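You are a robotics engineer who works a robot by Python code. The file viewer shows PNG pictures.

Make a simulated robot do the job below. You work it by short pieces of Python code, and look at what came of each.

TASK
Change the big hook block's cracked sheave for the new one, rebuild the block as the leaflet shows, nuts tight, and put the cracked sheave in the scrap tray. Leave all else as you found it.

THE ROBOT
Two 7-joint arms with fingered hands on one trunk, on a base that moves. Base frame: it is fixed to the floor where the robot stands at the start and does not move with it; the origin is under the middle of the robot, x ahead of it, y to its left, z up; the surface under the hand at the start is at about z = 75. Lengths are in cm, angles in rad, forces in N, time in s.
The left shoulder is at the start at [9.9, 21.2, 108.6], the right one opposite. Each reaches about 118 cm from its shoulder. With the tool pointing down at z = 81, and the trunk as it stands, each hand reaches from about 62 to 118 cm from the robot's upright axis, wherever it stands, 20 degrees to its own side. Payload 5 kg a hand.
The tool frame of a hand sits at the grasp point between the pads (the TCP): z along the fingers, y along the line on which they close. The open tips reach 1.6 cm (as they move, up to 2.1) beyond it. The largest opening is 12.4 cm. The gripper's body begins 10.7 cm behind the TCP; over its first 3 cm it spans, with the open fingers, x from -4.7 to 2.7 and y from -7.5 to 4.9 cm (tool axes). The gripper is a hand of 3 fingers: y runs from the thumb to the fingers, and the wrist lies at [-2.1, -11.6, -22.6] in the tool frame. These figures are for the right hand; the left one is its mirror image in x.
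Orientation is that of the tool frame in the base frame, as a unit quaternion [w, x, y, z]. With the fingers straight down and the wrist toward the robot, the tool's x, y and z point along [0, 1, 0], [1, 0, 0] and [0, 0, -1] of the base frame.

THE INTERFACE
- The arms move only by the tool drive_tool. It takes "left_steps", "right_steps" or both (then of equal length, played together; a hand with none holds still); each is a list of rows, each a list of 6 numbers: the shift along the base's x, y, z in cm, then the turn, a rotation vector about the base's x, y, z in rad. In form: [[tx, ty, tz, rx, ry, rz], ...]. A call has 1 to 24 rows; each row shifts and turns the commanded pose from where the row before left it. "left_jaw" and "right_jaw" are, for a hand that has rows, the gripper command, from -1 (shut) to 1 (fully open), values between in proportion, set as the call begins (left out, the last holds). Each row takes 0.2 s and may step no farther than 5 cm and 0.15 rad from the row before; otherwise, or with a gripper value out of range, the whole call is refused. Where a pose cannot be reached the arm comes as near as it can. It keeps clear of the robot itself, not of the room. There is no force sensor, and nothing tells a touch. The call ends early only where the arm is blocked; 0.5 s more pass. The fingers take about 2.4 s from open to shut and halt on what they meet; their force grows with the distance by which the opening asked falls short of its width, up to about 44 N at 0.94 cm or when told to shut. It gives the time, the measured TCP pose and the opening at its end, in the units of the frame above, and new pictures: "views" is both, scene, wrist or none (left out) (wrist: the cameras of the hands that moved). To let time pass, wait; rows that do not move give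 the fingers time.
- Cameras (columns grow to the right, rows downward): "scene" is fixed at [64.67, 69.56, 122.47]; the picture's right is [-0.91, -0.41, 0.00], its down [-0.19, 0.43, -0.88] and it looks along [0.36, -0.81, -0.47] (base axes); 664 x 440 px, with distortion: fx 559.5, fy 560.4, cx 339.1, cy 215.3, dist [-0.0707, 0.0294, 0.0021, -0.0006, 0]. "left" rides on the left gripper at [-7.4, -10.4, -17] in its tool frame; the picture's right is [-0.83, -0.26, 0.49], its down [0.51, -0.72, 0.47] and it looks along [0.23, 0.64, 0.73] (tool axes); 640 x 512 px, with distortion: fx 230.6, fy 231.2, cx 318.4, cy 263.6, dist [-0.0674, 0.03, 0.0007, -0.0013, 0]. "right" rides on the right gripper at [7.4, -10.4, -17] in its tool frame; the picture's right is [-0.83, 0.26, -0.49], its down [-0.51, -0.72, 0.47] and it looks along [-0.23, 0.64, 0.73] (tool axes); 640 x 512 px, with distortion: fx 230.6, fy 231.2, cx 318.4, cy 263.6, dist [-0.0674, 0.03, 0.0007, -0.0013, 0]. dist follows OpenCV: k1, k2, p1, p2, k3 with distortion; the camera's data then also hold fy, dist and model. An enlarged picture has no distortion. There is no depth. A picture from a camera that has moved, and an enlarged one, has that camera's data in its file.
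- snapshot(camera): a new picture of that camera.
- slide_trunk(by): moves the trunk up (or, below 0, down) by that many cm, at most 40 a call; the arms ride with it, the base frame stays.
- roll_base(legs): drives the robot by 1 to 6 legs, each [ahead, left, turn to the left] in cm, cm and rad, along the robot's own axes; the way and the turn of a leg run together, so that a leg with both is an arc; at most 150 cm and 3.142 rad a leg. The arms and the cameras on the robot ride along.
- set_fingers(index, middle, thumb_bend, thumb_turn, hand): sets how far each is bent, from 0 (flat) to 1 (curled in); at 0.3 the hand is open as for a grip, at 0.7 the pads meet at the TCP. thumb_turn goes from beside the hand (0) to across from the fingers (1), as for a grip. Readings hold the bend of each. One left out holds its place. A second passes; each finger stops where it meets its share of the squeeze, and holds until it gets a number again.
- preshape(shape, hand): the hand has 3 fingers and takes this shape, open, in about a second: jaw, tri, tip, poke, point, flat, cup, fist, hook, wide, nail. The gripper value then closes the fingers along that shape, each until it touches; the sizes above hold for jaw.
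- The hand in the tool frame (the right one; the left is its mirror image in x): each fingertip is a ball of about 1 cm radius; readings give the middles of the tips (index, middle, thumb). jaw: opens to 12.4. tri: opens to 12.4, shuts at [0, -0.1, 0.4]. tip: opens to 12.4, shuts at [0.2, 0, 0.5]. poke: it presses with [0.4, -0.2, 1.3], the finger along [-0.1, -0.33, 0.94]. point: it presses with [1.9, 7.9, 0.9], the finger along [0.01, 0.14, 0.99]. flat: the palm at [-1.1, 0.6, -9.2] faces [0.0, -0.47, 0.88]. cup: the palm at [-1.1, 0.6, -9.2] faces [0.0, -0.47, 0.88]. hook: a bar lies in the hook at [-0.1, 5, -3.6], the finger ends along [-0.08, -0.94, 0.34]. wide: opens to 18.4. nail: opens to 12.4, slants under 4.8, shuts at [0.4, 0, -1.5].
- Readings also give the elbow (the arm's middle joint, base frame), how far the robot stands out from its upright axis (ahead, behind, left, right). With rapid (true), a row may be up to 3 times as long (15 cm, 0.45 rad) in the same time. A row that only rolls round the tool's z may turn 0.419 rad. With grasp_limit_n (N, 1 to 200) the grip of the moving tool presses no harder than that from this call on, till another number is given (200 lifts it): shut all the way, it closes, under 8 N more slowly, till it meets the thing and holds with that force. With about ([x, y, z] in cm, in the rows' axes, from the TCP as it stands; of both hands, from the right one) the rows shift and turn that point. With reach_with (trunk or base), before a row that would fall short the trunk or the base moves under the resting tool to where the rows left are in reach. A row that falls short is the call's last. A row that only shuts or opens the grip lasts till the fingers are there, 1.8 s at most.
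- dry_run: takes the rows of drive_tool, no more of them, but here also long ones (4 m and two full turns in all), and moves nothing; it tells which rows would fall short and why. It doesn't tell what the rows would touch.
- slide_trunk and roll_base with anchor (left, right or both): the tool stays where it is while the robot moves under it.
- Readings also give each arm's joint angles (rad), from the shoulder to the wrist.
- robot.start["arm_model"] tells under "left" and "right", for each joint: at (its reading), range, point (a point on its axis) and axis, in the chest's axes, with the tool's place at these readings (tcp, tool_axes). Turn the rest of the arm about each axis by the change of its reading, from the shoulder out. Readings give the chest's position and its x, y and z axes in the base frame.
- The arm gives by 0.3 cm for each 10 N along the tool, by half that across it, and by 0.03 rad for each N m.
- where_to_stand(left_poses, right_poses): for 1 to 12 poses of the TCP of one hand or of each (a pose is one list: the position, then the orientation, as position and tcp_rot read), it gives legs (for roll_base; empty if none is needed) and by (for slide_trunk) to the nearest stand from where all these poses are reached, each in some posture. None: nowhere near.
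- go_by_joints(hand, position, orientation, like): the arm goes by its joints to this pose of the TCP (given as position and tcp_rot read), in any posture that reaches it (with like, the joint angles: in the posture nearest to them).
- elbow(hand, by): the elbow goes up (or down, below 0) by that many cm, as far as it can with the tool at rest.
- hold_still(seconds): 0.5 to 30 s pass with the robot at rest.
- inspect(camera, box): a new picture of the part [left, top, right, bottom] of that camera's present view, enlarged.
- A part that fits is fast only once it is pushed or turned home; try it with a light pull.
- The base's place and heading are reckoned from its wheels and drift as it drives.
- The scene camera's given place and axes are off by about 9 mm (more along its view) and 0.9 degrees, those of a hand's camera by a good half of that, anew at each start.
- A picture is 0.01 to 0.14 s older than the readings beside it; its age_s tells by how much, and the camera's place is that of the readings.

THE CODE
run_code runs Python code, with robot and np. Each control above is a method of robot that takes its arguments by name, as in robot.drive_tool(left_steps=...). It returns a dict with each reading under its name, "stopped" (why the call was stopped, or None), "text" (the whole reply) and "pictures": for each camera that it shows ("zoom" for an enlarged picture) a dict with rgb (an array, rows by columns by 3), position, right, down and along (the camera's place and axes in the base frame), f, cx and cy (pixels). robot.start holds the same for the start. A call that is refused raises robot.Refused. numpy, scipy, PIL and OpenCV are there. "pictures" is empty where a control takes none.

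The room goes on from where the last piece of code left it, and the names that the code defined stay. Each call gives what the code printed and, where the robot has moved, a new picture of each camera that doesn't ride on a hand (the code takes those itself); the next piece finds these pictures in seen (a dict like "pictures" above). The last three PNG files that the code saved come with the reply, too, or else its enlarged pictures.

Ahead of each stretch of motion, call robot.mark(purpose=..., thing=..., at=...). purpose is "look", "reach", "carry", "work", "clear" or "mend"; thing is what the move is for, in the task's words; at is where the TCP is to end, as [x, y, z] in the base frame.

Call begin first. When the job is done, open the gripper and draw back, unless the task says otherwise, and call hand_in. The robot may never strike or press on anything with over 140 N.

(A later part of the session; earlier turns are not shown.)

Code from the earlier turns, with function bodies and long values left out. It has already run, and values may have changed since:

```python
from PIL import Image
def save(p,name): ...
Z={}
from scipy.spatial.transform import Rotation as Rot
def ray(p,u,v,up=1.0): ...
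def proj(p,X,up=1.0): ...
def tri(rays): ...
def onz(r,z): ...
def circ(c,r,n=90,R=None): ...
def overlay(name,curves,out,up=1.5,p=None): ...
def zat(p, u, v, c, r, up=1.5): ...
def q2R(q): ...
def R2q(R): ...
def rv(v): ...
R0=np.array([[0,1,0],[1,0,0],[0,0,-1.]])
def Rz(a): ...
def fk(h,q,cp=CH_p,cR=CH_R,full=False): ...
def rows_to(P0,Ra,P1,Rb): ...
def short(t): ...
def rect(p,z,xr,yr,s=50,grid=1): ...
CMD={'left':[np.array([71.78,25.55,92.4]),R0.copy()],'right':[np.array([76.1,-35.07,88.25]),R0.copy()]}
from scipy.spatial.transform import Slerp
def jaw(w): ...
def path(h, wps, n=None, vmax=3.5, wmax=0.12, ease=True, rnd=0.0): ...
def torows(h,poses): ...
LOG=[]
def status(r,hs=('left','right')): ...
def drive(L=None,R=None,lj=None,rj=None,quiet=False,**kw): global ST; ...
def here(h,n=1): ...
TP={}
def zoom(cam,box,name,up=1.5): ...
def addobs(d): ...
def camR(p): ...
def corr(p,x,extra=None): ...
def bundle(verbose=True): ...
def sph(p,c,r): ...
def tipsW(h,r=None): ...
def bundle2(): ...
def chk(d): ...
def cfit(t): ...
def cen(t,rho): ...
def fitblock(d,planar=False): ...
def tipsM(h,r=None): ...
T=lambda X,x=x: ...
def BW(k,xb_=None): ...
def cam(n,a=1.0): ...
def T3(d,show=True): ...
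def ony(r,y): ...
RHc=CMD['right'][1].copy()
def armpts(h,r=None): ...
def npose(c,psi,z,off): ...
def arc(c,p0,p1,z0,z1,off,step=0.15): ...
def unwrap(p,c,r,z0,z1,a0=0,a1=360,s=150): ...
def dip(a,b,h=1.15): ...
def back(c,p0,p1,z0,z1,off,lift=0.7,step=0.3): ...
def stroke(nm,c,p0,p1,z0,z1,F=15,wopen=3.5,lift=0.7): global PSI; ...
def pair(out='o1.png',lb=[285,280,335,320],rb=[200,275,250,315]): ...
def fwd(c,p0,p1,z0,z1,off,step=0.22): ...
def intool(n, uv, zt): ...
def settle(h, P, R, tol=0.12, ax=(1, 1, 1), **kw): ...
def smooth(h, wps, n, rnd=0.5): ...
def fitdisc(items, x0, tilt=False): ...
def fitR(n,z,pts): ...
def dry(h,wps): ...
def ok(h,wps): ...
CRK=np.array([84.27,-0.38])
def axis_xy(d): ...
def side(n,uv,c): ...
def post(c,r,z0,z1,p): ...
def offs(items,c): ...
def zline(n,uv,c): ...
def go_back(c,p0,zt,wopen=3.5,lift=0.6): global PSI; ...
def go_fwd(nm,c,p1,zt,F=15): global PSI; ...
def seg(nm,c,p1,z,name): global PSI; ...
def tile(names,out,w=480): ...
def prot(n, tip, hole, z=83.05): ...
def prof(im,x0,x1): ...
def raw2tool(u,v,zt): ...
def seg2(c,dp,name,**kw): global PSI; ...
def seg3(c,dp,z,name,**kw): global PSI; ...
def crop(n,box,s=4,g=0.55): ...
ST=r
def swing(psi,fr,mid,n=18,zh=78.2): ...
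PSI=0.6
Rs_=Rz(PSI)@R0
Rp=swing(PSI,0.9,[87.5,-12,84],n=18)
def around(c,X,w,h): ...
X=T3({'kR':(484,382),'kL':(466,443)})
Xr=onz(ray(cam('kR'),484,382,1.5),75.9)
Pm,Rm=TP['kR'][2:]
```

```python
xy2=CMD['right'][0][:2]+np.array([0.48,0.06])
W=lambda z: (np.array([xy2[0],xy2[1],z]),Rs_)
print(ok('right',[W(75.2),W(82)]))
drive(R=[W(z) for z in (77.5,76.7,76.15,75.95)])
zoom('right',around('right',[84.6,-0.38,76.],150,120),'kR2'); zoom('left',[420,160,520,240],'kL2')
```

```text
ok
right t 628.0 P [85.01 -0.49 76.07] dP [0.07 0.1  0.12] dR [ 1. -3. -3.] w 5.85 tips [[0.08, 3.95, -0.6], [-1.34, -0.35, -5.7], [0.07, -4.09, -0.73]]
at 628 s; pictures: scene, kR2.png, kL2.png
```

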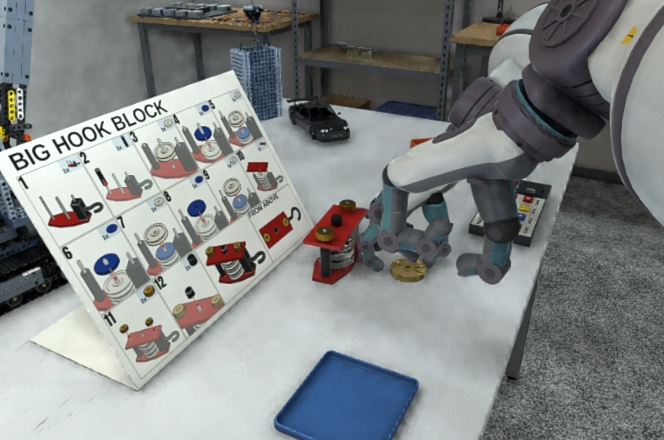

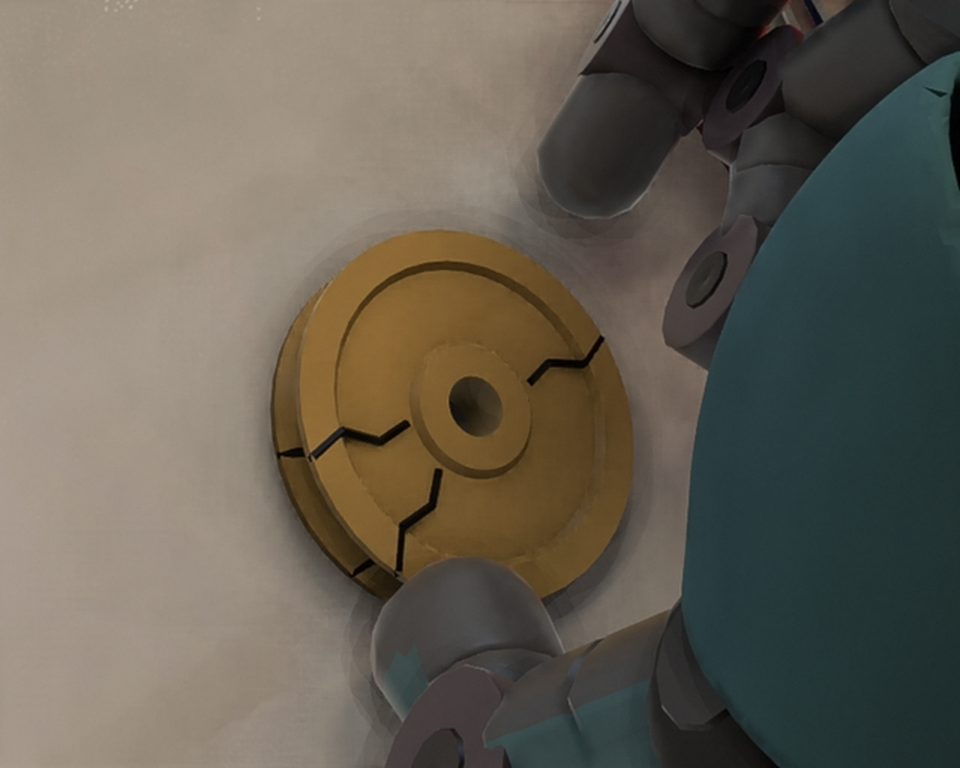

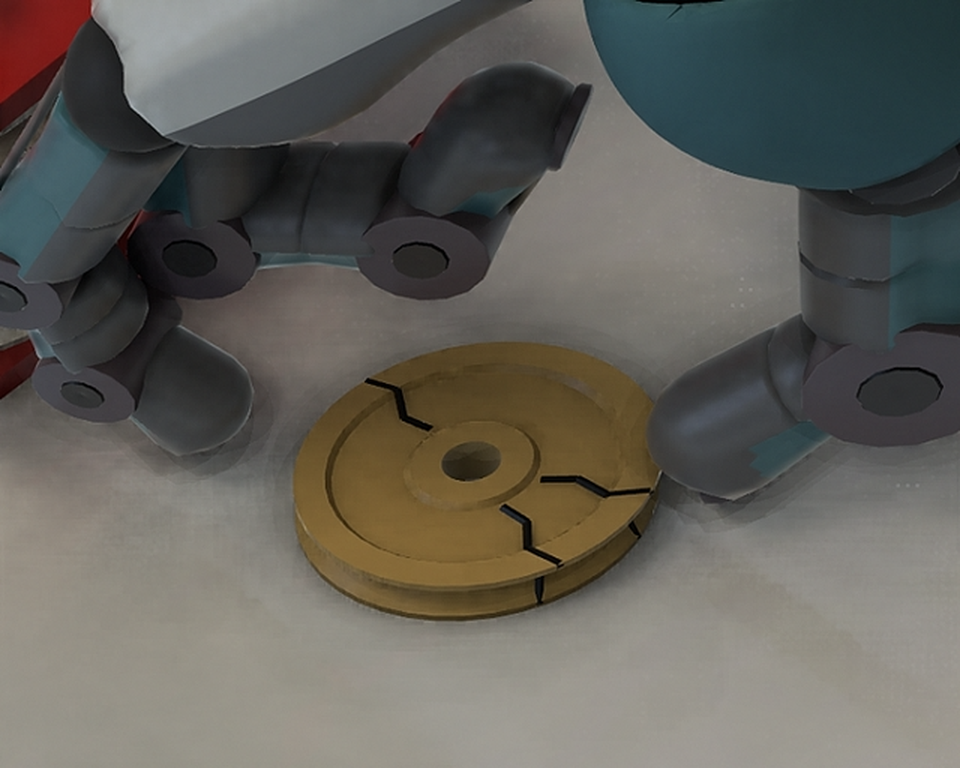

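```python
Pm,Rm=TP['kR2'][2:]
X=T3({'kR2':(475,406),'kL2':(471,461)}); print(Rm.T@(X-Pm))
c=fitdisc([('kR2',0,2.7,[(443,230),(360,257),(304,350),(311,460),(395,572),(590,560),(634,452),(604,337),(530,257)])],[84.6,-0.4,75.9]); print(Rm.T@(c-Pm))
Pm1,Rm1=TP['kR'][2:]
c1=fitdisc([('kR',0,2.7,[(451,221),(375,247),(324,350),(332,430),(411,536),(590,528),(630,418),(603,318),(530,246)])],[84.6,-0.4,75.9]); print(Rm1.T@(c1-Pm1))
print(ST['left_position'],ST['chest position'])
```

```text
[84.75 -0.58 75.32] [0.12 0.12]
[ 0.07 -0.27  0.75]
disc [84.37 -0.59 76.09] rms 0.027
[ 0.28 -0.59 -0.03]
disc [84.49 -0.39 76.28] rms 0.015
[0.19 0.22 1.87]
[74.23, 25.01, 92.92] [16.25, 0.06, 110.16]
at 628 s; pictures: none, as the robot has not moved
```

```python
xy2=xy2-0.33*np.array([np.cos(PSI),np.sin(PSI)])
drive(R=[W(z) for z in (75.7,75.45,75.25,75.15,75.15,75.15,75.15)],rj=0,grasp_limit_n=7)
zoom('left',[420,160,520,240],'kL3')
```

```text
right t 629.9 P [84.68 -0.56 75.35] dP [0.02 0.22 0.2 ] dR [ 0.  0. -3.] w 3.47 tips [[0.39, 2.79, -1.41], [-1.34, -0.35, -5.7], [0.26, -2.39, -1.74]]
at 630 s; pictures: scene, kL3.png
```

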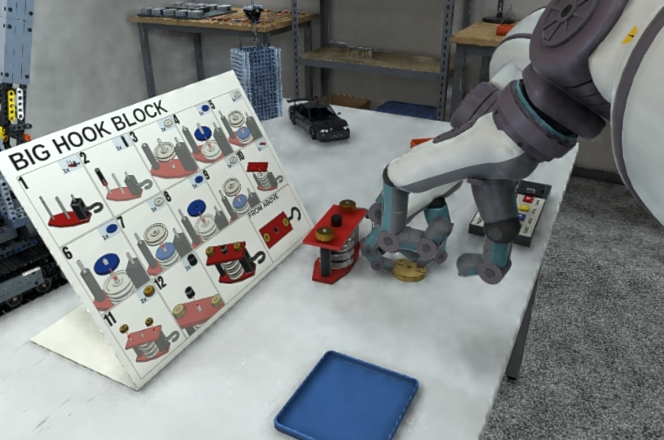

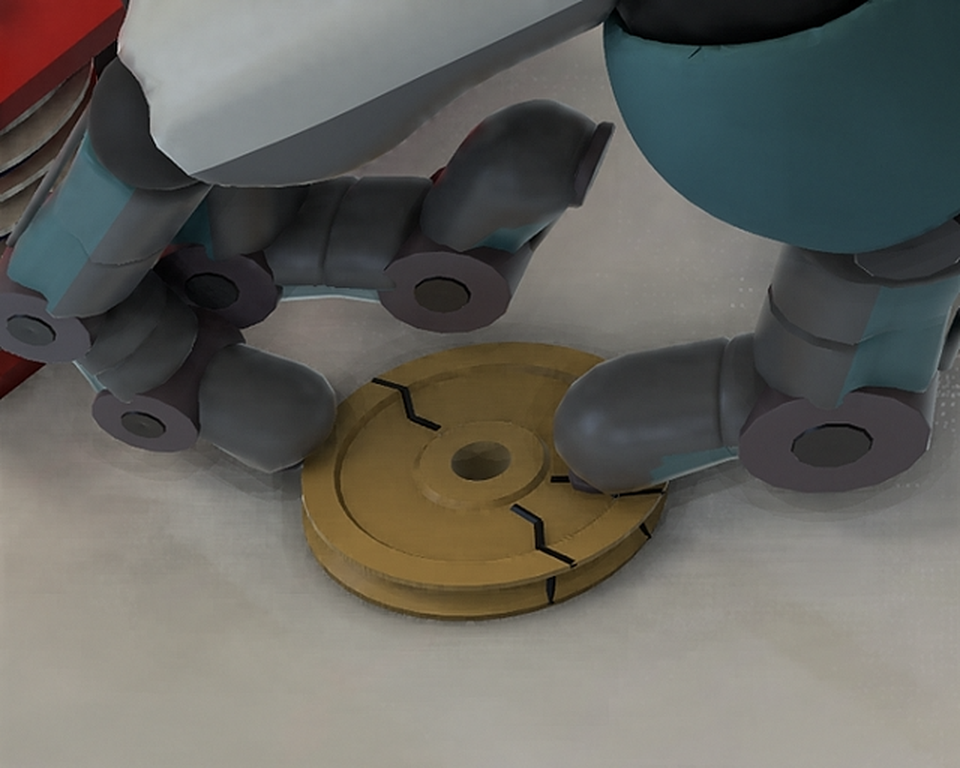

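```python
robot.mark(purpose='mend',thing='cracked sheave: grip its rim anew',at=[float(xy2[0]),float(xy2[1]),75.1])
xy2=xy2-0.15*np.array([np.cos(PSI),np.sin(PSI)])
drive(R=[W(z) for z in (75.6,75.7,75.7,75.55,75.35)],rj=5.6)
zoom('left',[420,160,520,240],'kL4'); zoom('right',around('right',[84.6,-0.38,76.],150,120),'kR4')
```

```text
right t 631.8 P [84.67 -0.74 75.42] dP [0.13 0.12 0.07] dR [ 1. -3. -3.] w 5.63 tips [[0.2, 3.83, -0.81], [-1.34, -0.35, -5.7], [0.22, -3.93, -0.9]]
at 632 s; pictures: scene, kL4.png, kR4.png
```

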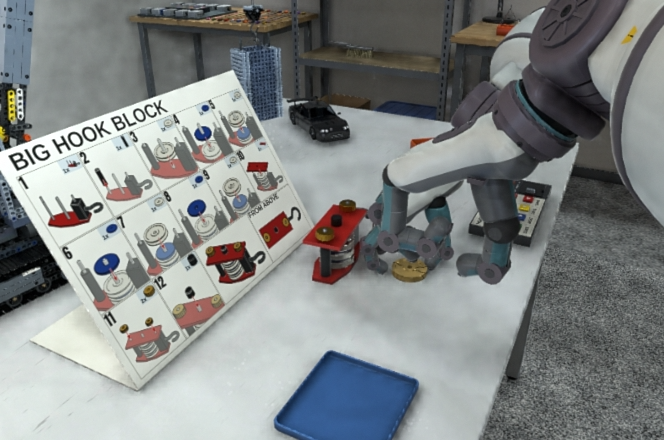

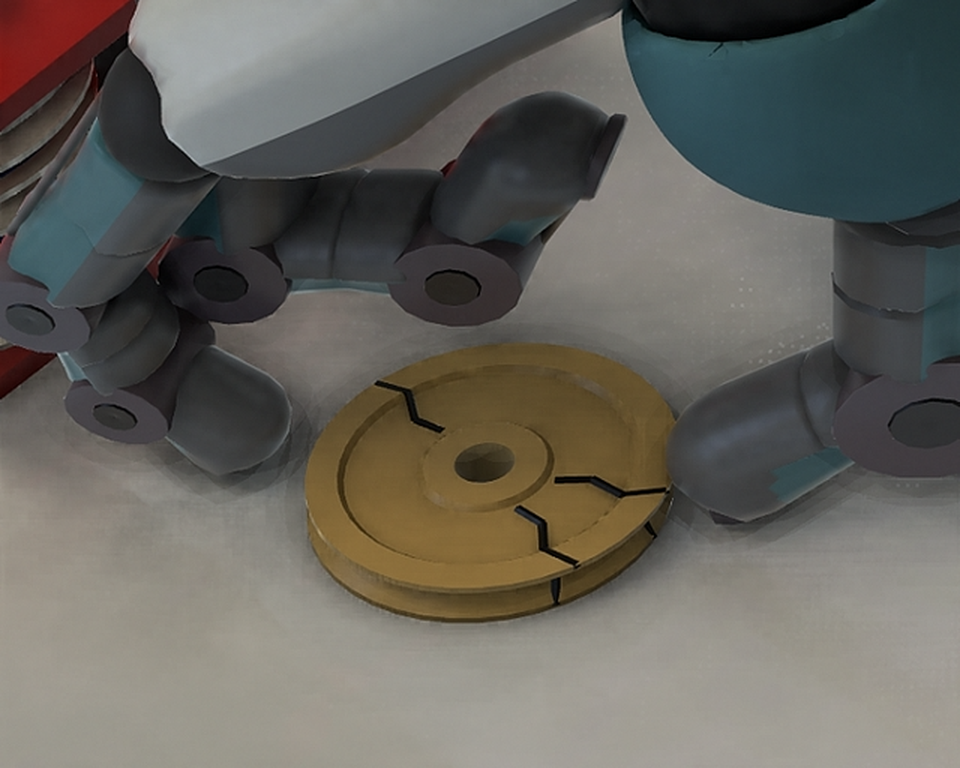

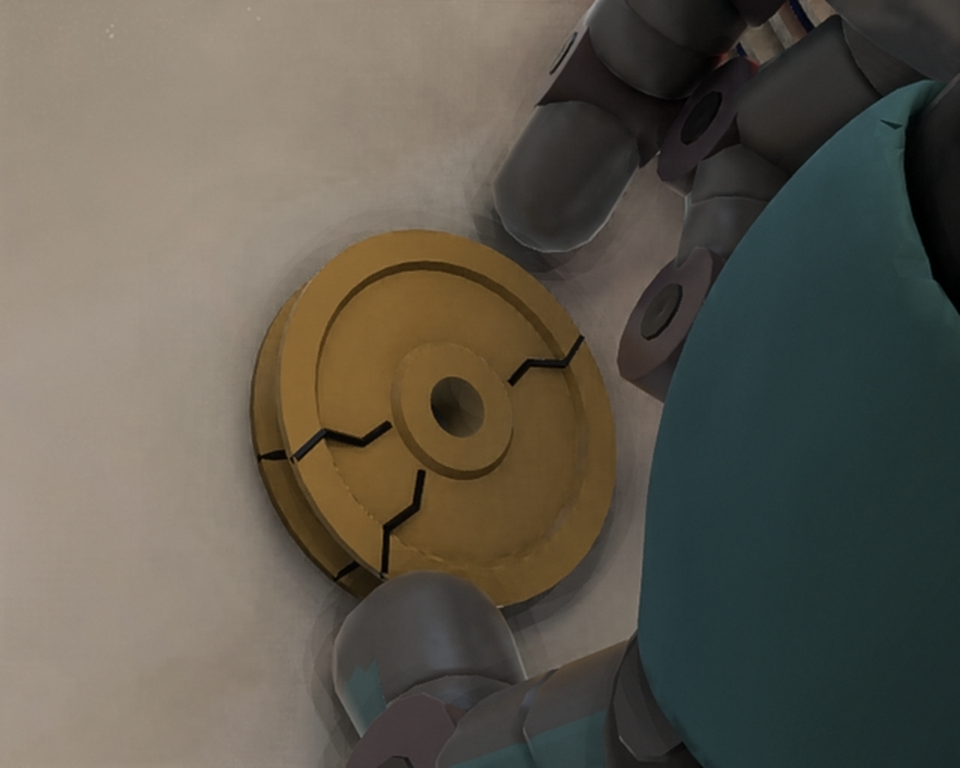

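```python
drive(R=[W(75.1)],quiet=True); status(ST,['right'])
drive(R=[W(z) for z in (74.95,74.9,74.9,74.9)],rj=0,grasp_limit_n=7)
zoom('left',[420,160,520,240],'kL5')
```

```text
right t 632.3 P [84.53 -0.82 75.32] dP [-0.01  0.04  0.22] dR [ 0.  0. -3.] w 5.55 tips [[0.2, 3.83, -0.81], [-1.34, -0.35, -5.7], [0.19, -3.85, -1.02]]
right t 633.6 P [84.64 -0.82 75.01] dP [0.1  0.04 0.11] dR [ 1. -3. -3.] w 4.37 tips [[0.36, 3.19, -1.51], [-1.27, -0.46, -6.34], [0.3, -3.32, -1.47]]
at 634 s; pictures: scene, kL5.png
```

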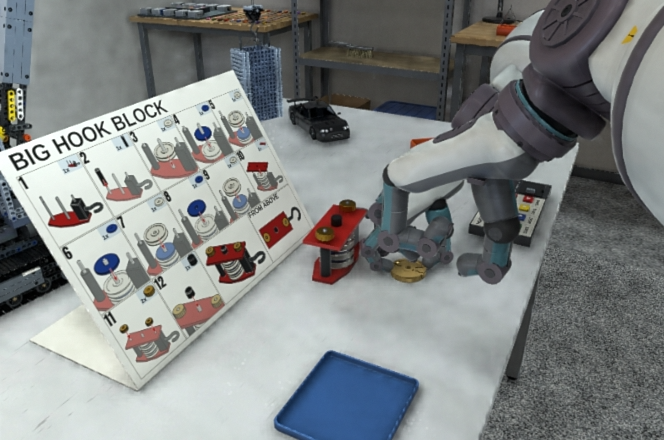

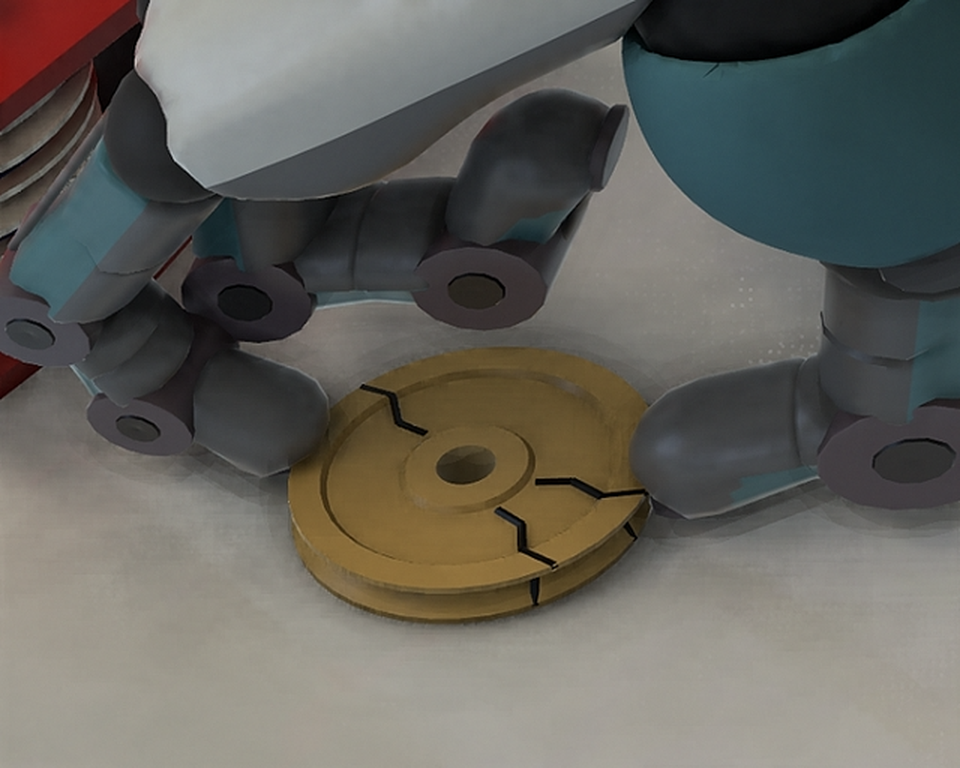

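```python
RT=Rz(-0.06)@R0
PT,_=npose((91,-47.6),-0.06,83.0,(0.33,0))
robot.mark(purpose='carry',thing='cracked sheave to the scrap tray',at=[float(PT[0]),float(PT[1]),75.6])
drive(R=[W(z) for z in (75.6,76.4,77.2,78.0,79.0)])
assert ST['right_grip_width']>3.9
zoom('right',around('right',[84.6,-0.38,79.5],150,120),'kR6')
Rp=smooth('right',[(np.array([84.3,-5,83.]),Rs_),(np.array([87,-28,85.]),Rz(0.25)@R0),(PT,RT)],22,rnd=1.2)
print(ok('right',Rp+[(PT-[0,0,7.5],RT)]))
```

```text
right t 635.2 P [84.48 -0.84 79.07] dP [-0.06  0.02  0.07] dR [ 0.  0. -3.] w 4.18 tips [[0.26, 3.18, -1.44], [-1.32, -0.34, -6.98], [0.23, -3.31, -1.63]]
ok
at 635 s; pictures: scene, kR6.png
```

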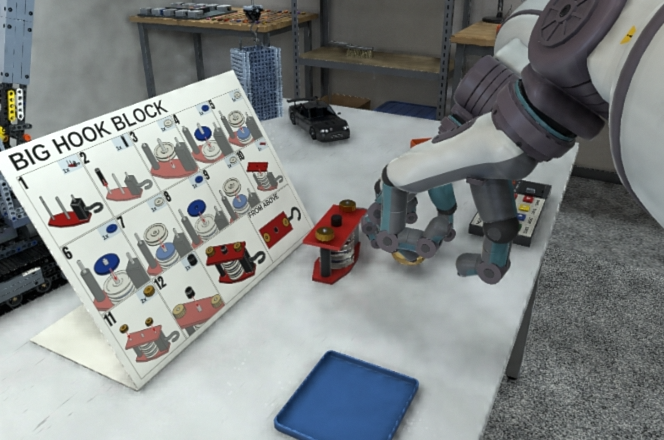

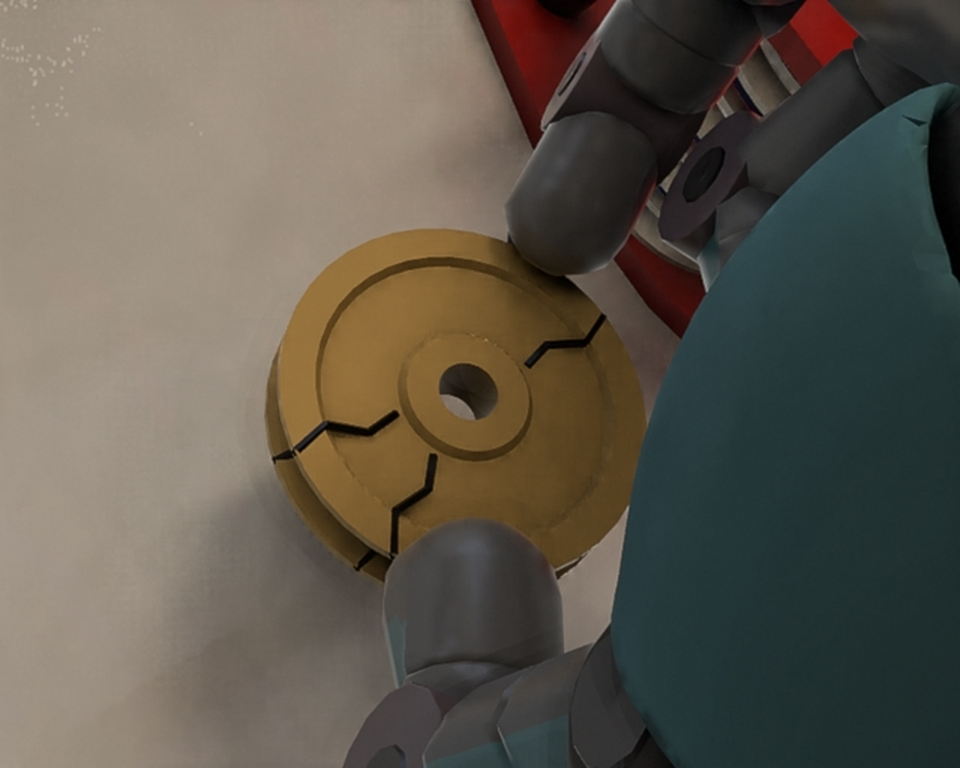

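```python
zoom('right',around('right',[84.6,-0.38,79.5],150,120),'kR7'); zoom('left',[420,140,520,220],'kL7')
Pm,Rm=TP['kR6'][2:]
c=fitdisc([('kR6',0,2.7,[(430,229),(335,260),(280,350),(293,450),(392,556),(590,548),(646,420),(606,315),(505,241)])],[84.4,-0.6,79.8],tilt=True); print(Rm.T@(c[:3]-Pm),Rm.T@np.array([c[3],c[4],0]))
print(np.abs(Z['kR7']['rgb'].astype(float)-Z['kR6']['rgb']).mean())
```

```text
disc [84.32 -0.32 79.59 -0.21 -0.14] rms 0.005
[ 0.52  0.16 -0.52] [ 0.01 -0.25  0.  ]
1.6749888102213542
at 635 s; pictures: kR7.png, kL7.png
```

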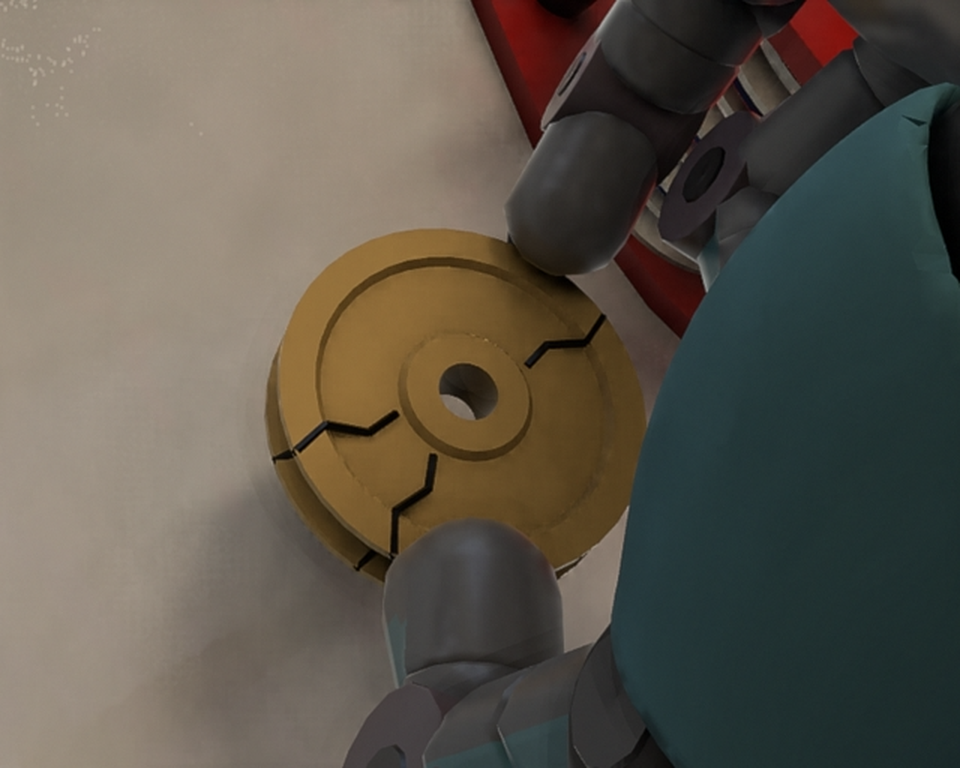

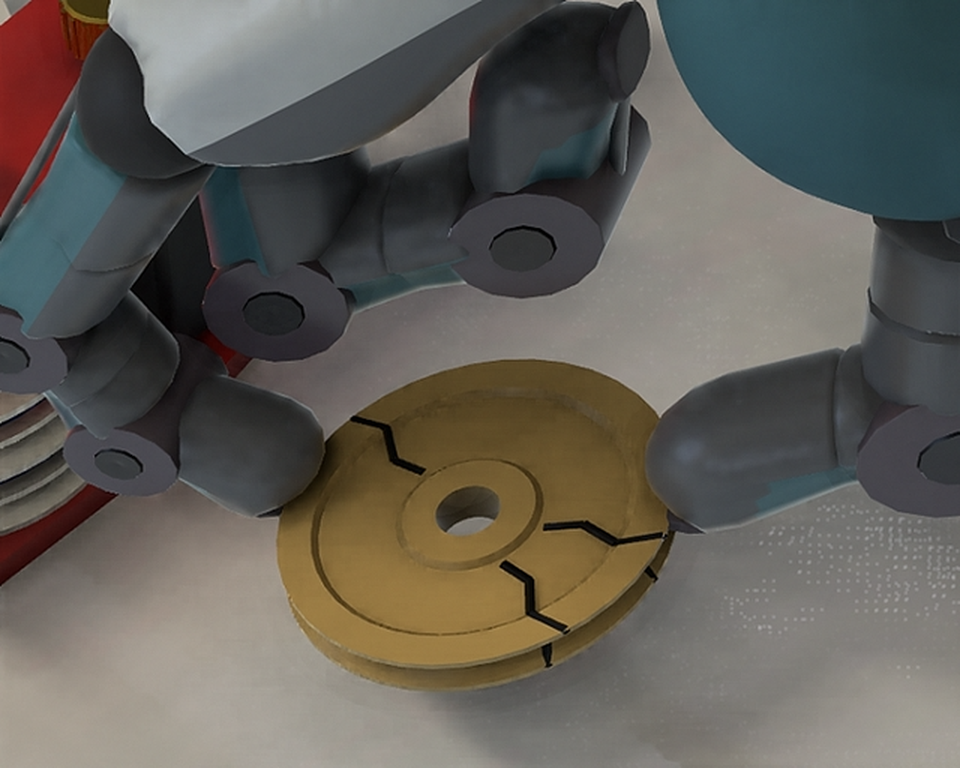

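```python
PT,_=npose((91,-47.6),-0.06,81.5,(0.45,0))
Rp=smooth('right',[(np.array([84.0,-5,82.]),Rs_),(np.array([86,-25,83.]),Rz(0.28)@R0),(PT,RT)],24,rnd=1.2)
assert ok('right',Rp)=='ok'
drive(R=Rp)
zoom('right',around('right',[91,-47.6,77],260,208),'tR')
p=robot.snapshot(camera='right')['pictures']['right']; Image.fromarray(p['rgb']).save('tRfull.png')
zoom('scene',[370,95,490,175],'tS')
```

```text
right t 640.4 P [ 91.05 -47.99  81.59] dP [0.08 0.06 0.09] dR [-4.  2.  1.] w 4.21 tips [[0.37, 3.13, -1.46], [-1.33, -0.19, -7.07], [0.36, -3.32, -1.63]]
at 640 s; pictures: scene, tR.png, tRfull.png, tS.png
```

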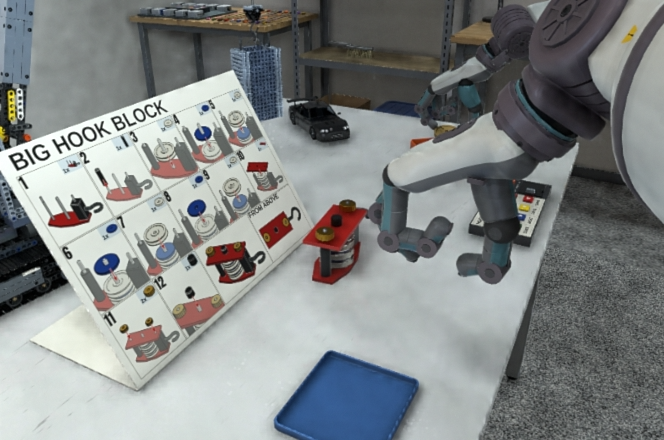

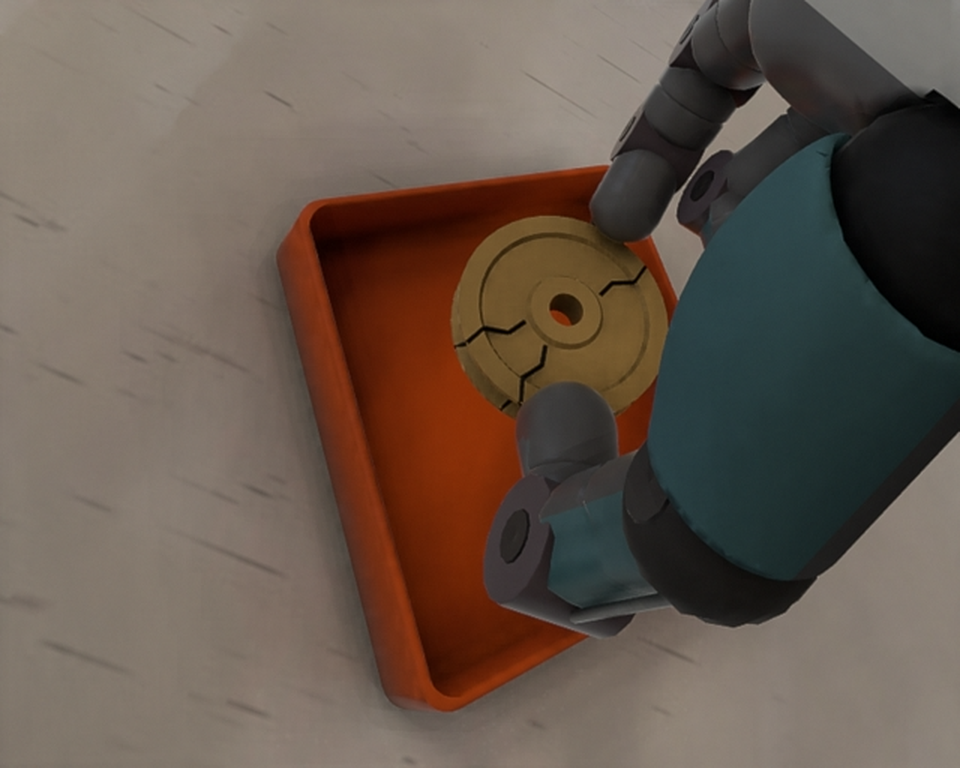

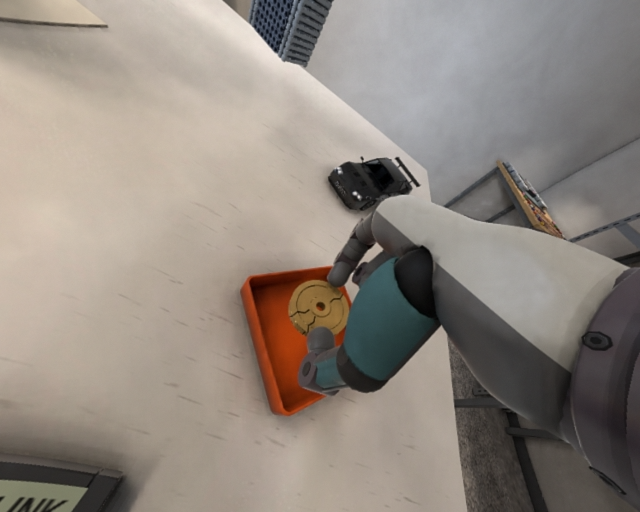

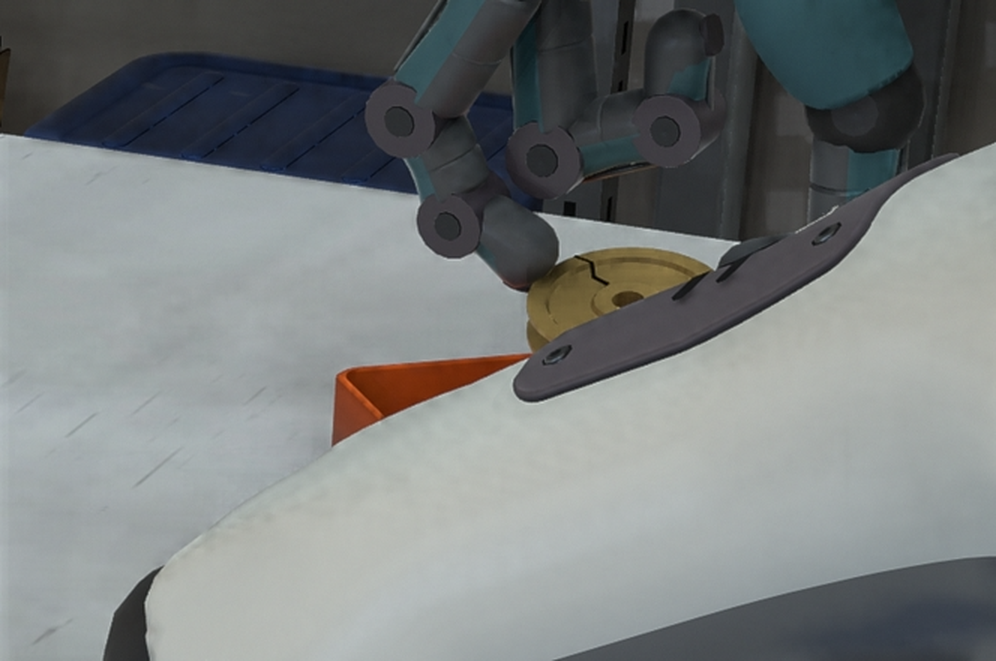

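```python
C=cam('tR')
b1=onz(ray(C,277,258,1.5),75.0); b2=onz(ray(C,393,703,1.5),75.0); print(b1,b2)
print(zline('tR',(306,205),b1[:2]), zline('tR',(432,707),b2[:2]))
for zr in (77.5,78.0):
    P={k:onz(ray(C,*uv,1.5),zr)[:2] for k,uv in dict(a=(325,208),b=(605,173),c=(312,235),d=(428,675),e=(455,699),f=(583,634),g=(652,240),h=(676,298)).items()}
    print(zr,{k:np.round(v,2).tolist() for k,v in P.items()})
print(onz(ray(cam('tS'),338,374,1.5),77.8), onz(ray(cam('tS'),333,445,1.5),75.5))
im=rect(C,77.8,(80,102),(-58,-37),s=36,grid=2); Image.fromarray(im).save('rect.png')
```

```text
[ 92.66 -40.95  75.  ] [ 83.05 -48.5   75.  ]
78.59021385513346 77.57509858451081
77.5 {'a': [93.48, -41.39], 'b': [99.85, -49.7], 'c': [92.53, -41.4], 'd': [83.57, -48.23], 'e': [83.3, -49.04], 'f': [85.52, -52.11], 'g': [98.16, -52.1], 'h': [96.4, -53.44]}
78.0 {'a': [93.19, -41.35], 'b': [99.41, -49.47], 'c': [92.26, -41.36], 'd': [83.52, -48.04], 'e': [83.25, -48.83], 'f': [85.42, -51.82], 'g': [97.76, -51.81], 'h': [96.04, -53.12]}
[ 99.71 -49.45  77.8 ] [ 99.84 -49.82  75.5 ]
at 640 s; pictures: rect.png
```

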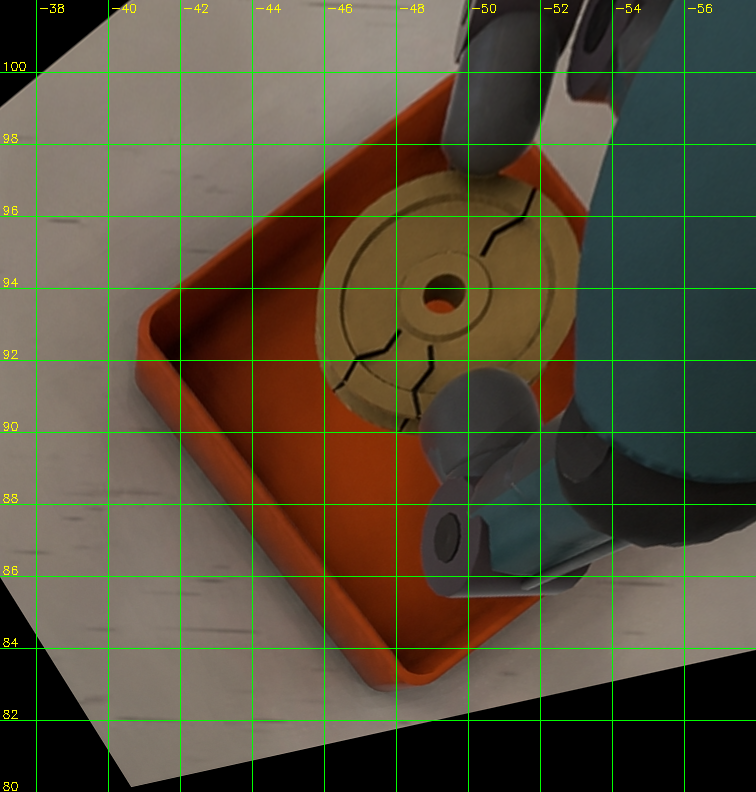

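```python
def rtool(n,uv,t):
    # ray of a picture in the right tool's frame at the reading of time t
    r=[r for c,r in LOG if abs(r['t']-t)<0.06][-1]; Pm=np.array(r['right_position']); Rm=q2R(r['right_tcp_rot'])
    o,d=ray(cam(n),*uv,1.5); return Rm.T@(o-Pm),Rm.T@d
def atx(r,x):
    o,d=r; return o+d*(x-o[0])/d[0]
print('thumb joint 4.2',tri([rtool('tR',(514,535),640.4),rtool('kL5',(915,460),633.6)]))
print('index joint 4.2',tri([rtool('tR',(628,130),640.4),rtool('kL7',(118,464),635.2),rtool('tS',(448,225),640.4)]))
print('thumb joint 5.6',tri([rtool('kR4',(388,775),631.8),rtool('kL4',(928,421),631.8)]))
print('index joint 5.6',tri([rtool('kR4',(564,52),631.8),rtool('kL4',(115,416),631.8)]))
for nm,uv in dict(c=(514,535),top=(528,474),bot=(495,598),l=(485,560),r=(551,540)).items(): print(nm,atx(rtool('tR',uv,640.4),1.55))
for nm,uv in dict(c=(448,225),top=(448,193),bot=(448,258),l=(417,225),r=(480,225),pip=(398,122),pipl=(366,122),pipb=(398,157),mid=(541,160),midb=(541,197)).items(): print(nm,atx(rtool('tS',uv,640.4),1.3))
```

```text
thumb joint 4.2 (array([ 1.  , -5.79, -2.09]), [0.12315293726954234, 0.1231529372695422])
index joint 4.2 (array([ 1.03,  5.28, -1.74]), [0.14085551151463013, 0.20012347977799796, 0.17723259518976336])
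thumb joint 5.6 (array([ 0.93, -5.89, -2.52]), [0.10221015182853654, 0.10221015182853734])
index joint 5.6 (array([ 0.95,  5.73, -1.5 ]), [0.07428734981109877, 0.07428734981109757])
c [ 1.55 -6.14 -3.57]
top [ 1.55 -5.04 -3.41]
bot [ 1.55 -7.14 -3.56]
l [ 1.55 -6.45 -2.66]
r [ 1.55 -6.41 -5.01]
c [ 1.3   5.   -1.84]
top [ 1.3   5.07 -2.74]
bot [ 1.3   4.94 -0.92]
l [ 1.3   5.89 -1.71]
r [ 1.3   4.1  -1.98]
pip [ 1.3   6.62 -4.5 ]
pipl [ 1.3   7.53 -4.38]
pipb [ 1.3   6.55 -3.53]
mid [ 1.3   2.53 -4.02]
midb [ 1.3   2.45 -3.  ]
at 640 s; pictures: none, as the robot has not moved
```

```python
RT=Rz(-0.1)@R0; xyT=np.array([91.5,-49.42]); WT=lambda z:(np.array([xyT[0],xyT[1],z]),RT)
robot.mark(purpose='carry',thing='cracked sheave into the scrap tray',at=[91.5,-49.42,75.4])
Rp=smooth('right',[WT(79.3),WT(75.4)],10,rnd=0.3)
assert ok('right',Rp)=='ok'
drive(R=Rp)
zoom('right',around('right',[91.5,-49.4,76.5],260,208),'tR2'); zoom('scene',[370,95,490,175],'tS2')
```

```text
right t 642.7 P [ 91.52 -49.27  75.63] dP [0.02 0.15 0.23] dR [-2. -4.  2.] w 4.23 tips [[0.34, 3.05, -1.5], [-1.33, -0.19, -7.07], [0.36, -3.22, -1.5]]
at 643 s; pictures: scene, tR2.png, tS2.png
```

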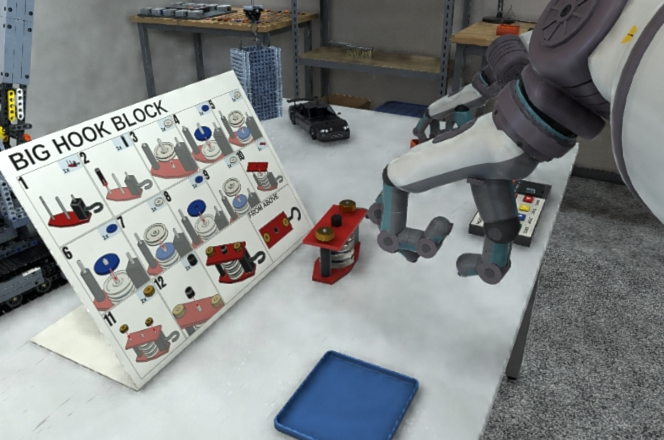

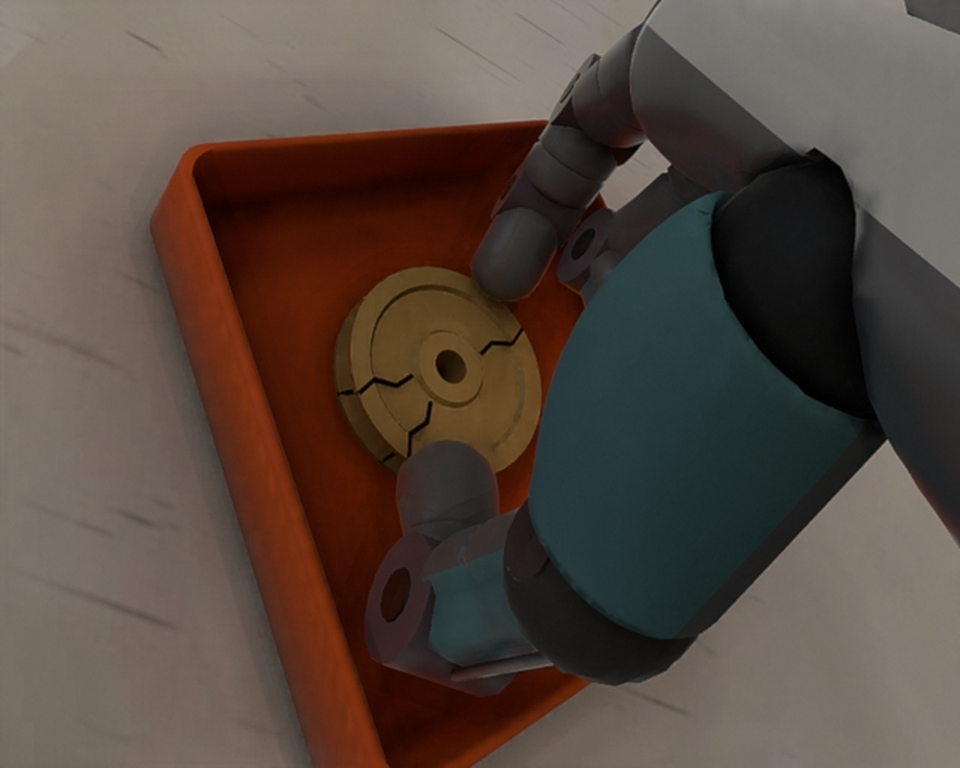

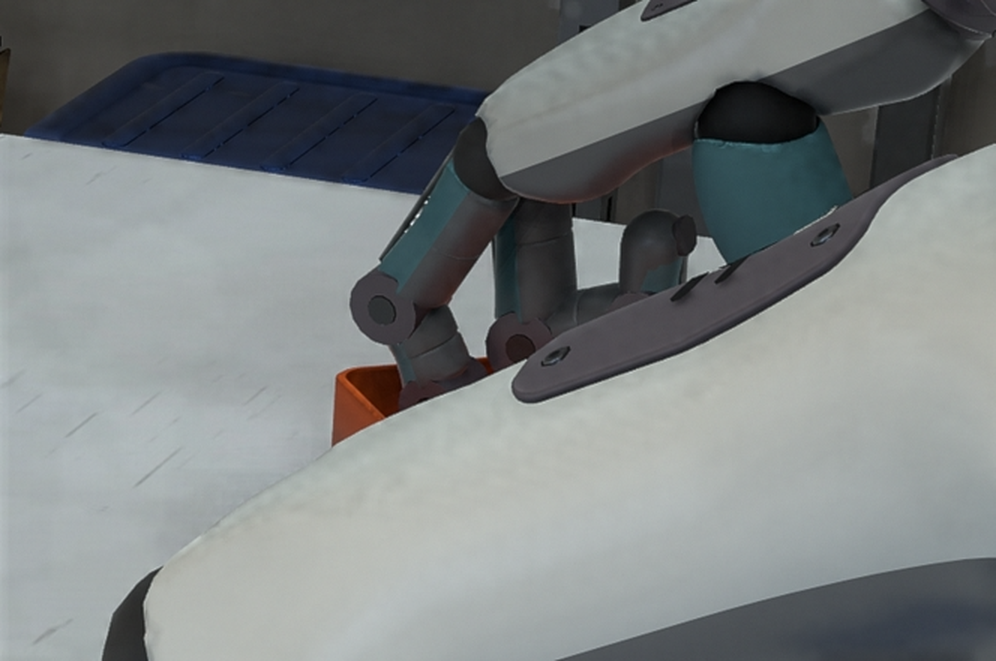

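```python
robot.mark(purpose='clear',thing='cracked sheave in the scrap tray',at=[78,-48,91])
drive(R=[WT(z) for z in (75.55,75.7,75.85,76.4,77.5,79.0,80.6)],rj=5.5)
Rp=path('right',[(np.array([90.8,-49.35,84.5]),RT),(np.array([78,-48,91.]),R0)],n=10,rnd=0.6)
Lp=smooth('left',[(np.array([71,27,93.]),R0)],10)
assert ok('right',Rp)=='ok' and ok('left',Lp)=='ok'
drive(L=Lp,R=Rp,lj=12.4,rj=12.4,grasp_limit_n=200)
zoom('right',around('right',[91.5,-49.4,76.5],150,120),'tR3')
zoom('left',around('left',[95.3,0,79],110,88),'fL')
zoom('scene',[290,185,380,290],'fS')
```

```text
right t 644.4 P [ 91.44 -49.25  80.74] dP [-0.06  0.17  0.14] dR [-2. -4.  2.] w 5.49 tips [[0.15, 3.64, -0.95], [-1.34, -0.51, -5.78], [0.25, -3.84, -0.97]]
left t 647.0 P [71.21 27.21 92.89] dP [ 0.21  0.21 -0.11] dR [-1.  4.  3.] w 11.64 tips [[0.0, 7.09, 0.36], [1.31, -0.38, -5.74], [-0.09, -7.18, 0.22]]
right t 647.0 P [ 78.01 -47.8   91.12] dP [0.01 0.2  0.12] dR [-4. -4.  3.] w 11.57 tips [[-0.04, 6.91, 0.42], [-1.34, -0.51, -5.78], [-0.04, -7.3, 0.21]]
at 649 s; pictures: scene, tR3.png, fL.png, fS.png
```

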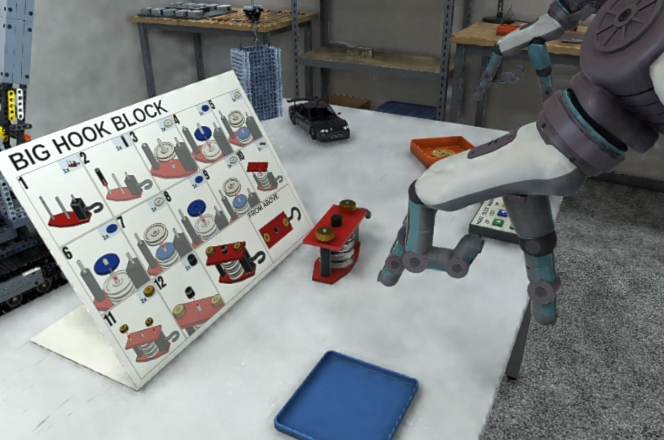

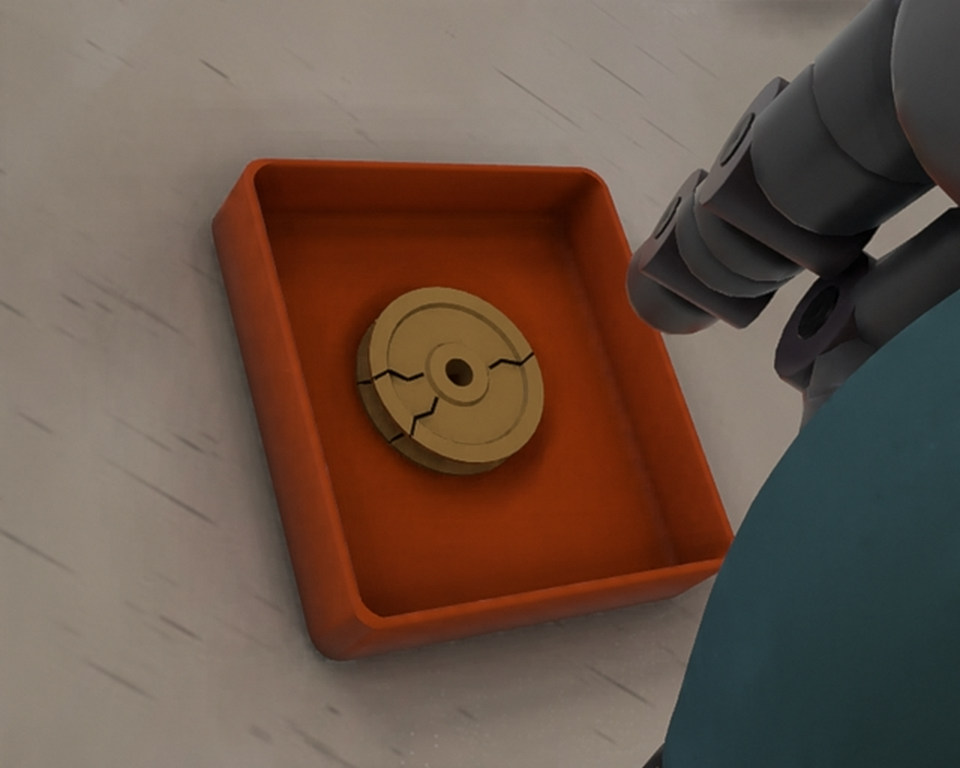

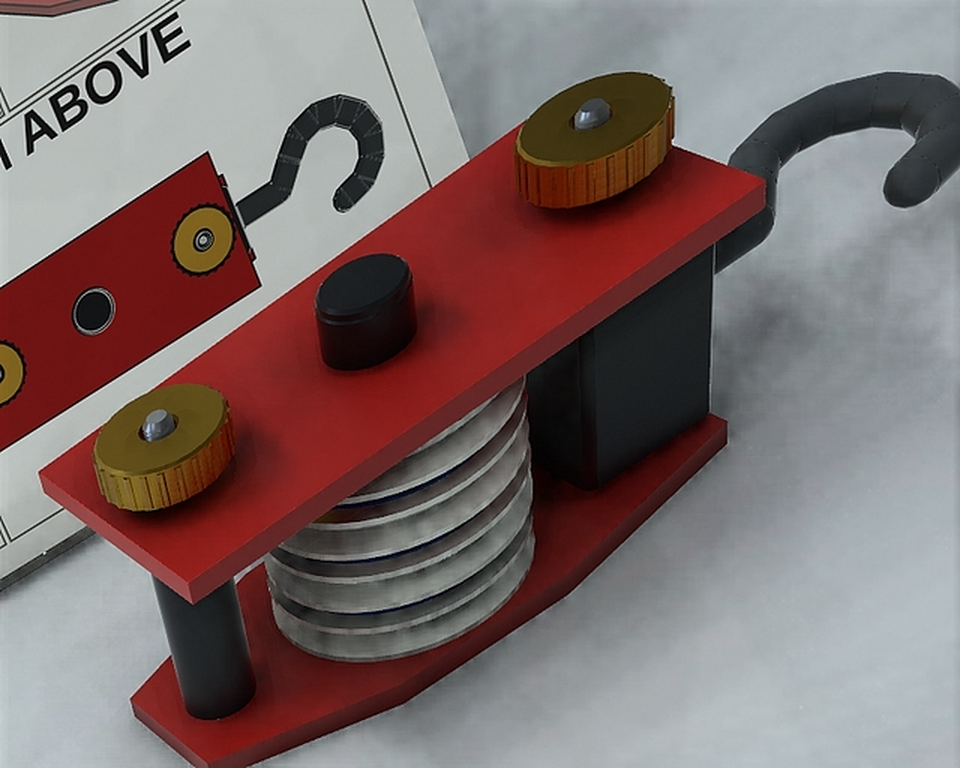

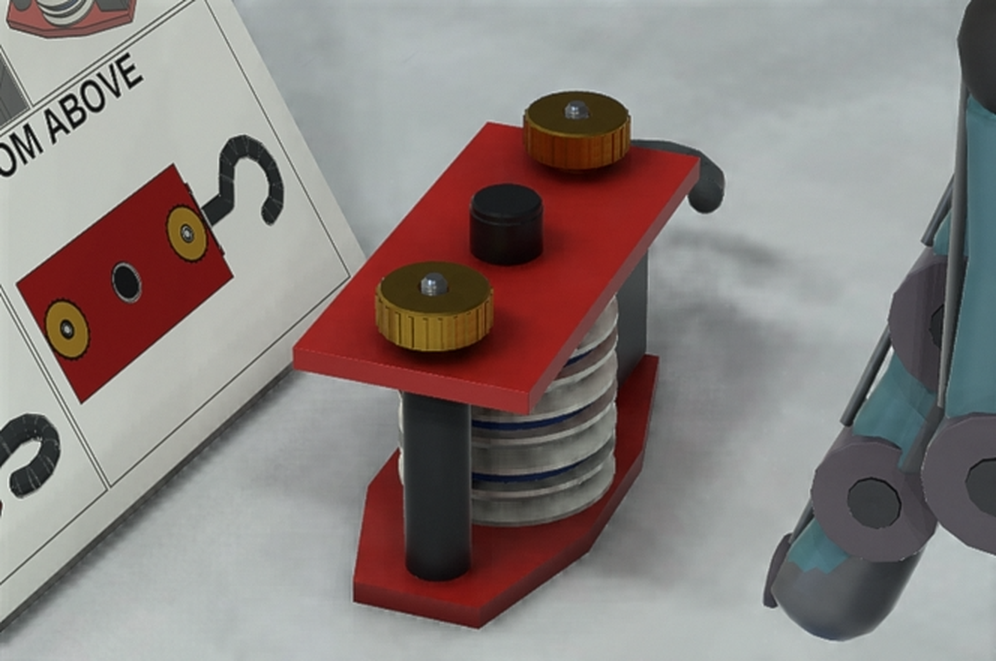

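```python
zoom('scene',[300,213,366,257],'fA')
def nutA(n,u0,v0): return crop(n,[u0-105,v0-40,u0+105,v0+135],4,0.7)
print(proj(Z['fA'],np.array([ray(Z['iS4'],304,556,1.5)[0]+80*ray(Z['iS4'],304,556,1.5)[1]])))
u,v=np.round(proj(Z['fA'],np.array([ray(Z['iS4'],304,556,1.5)[0]+80*ray(Z['iS4'],304,556,1.5)[1]]))[0]).astype(int)
Image.fromarray(np.hstack([nutA('d1',208,96),nutA('fA',u,v)])).save('cmpA.png')
s0=robot.start['pictures']['scene']['rgb']; s1=robot.snapshot(camera='scene')['pictures']['scene']['rgb']
Image.fromarray(np.vstack([s0,s1])).save('cmpS.png')
```

```text
[[252.47 160.15]]
at 652 s; pictures: fA.png, cmpA.png, cmpS.png
```

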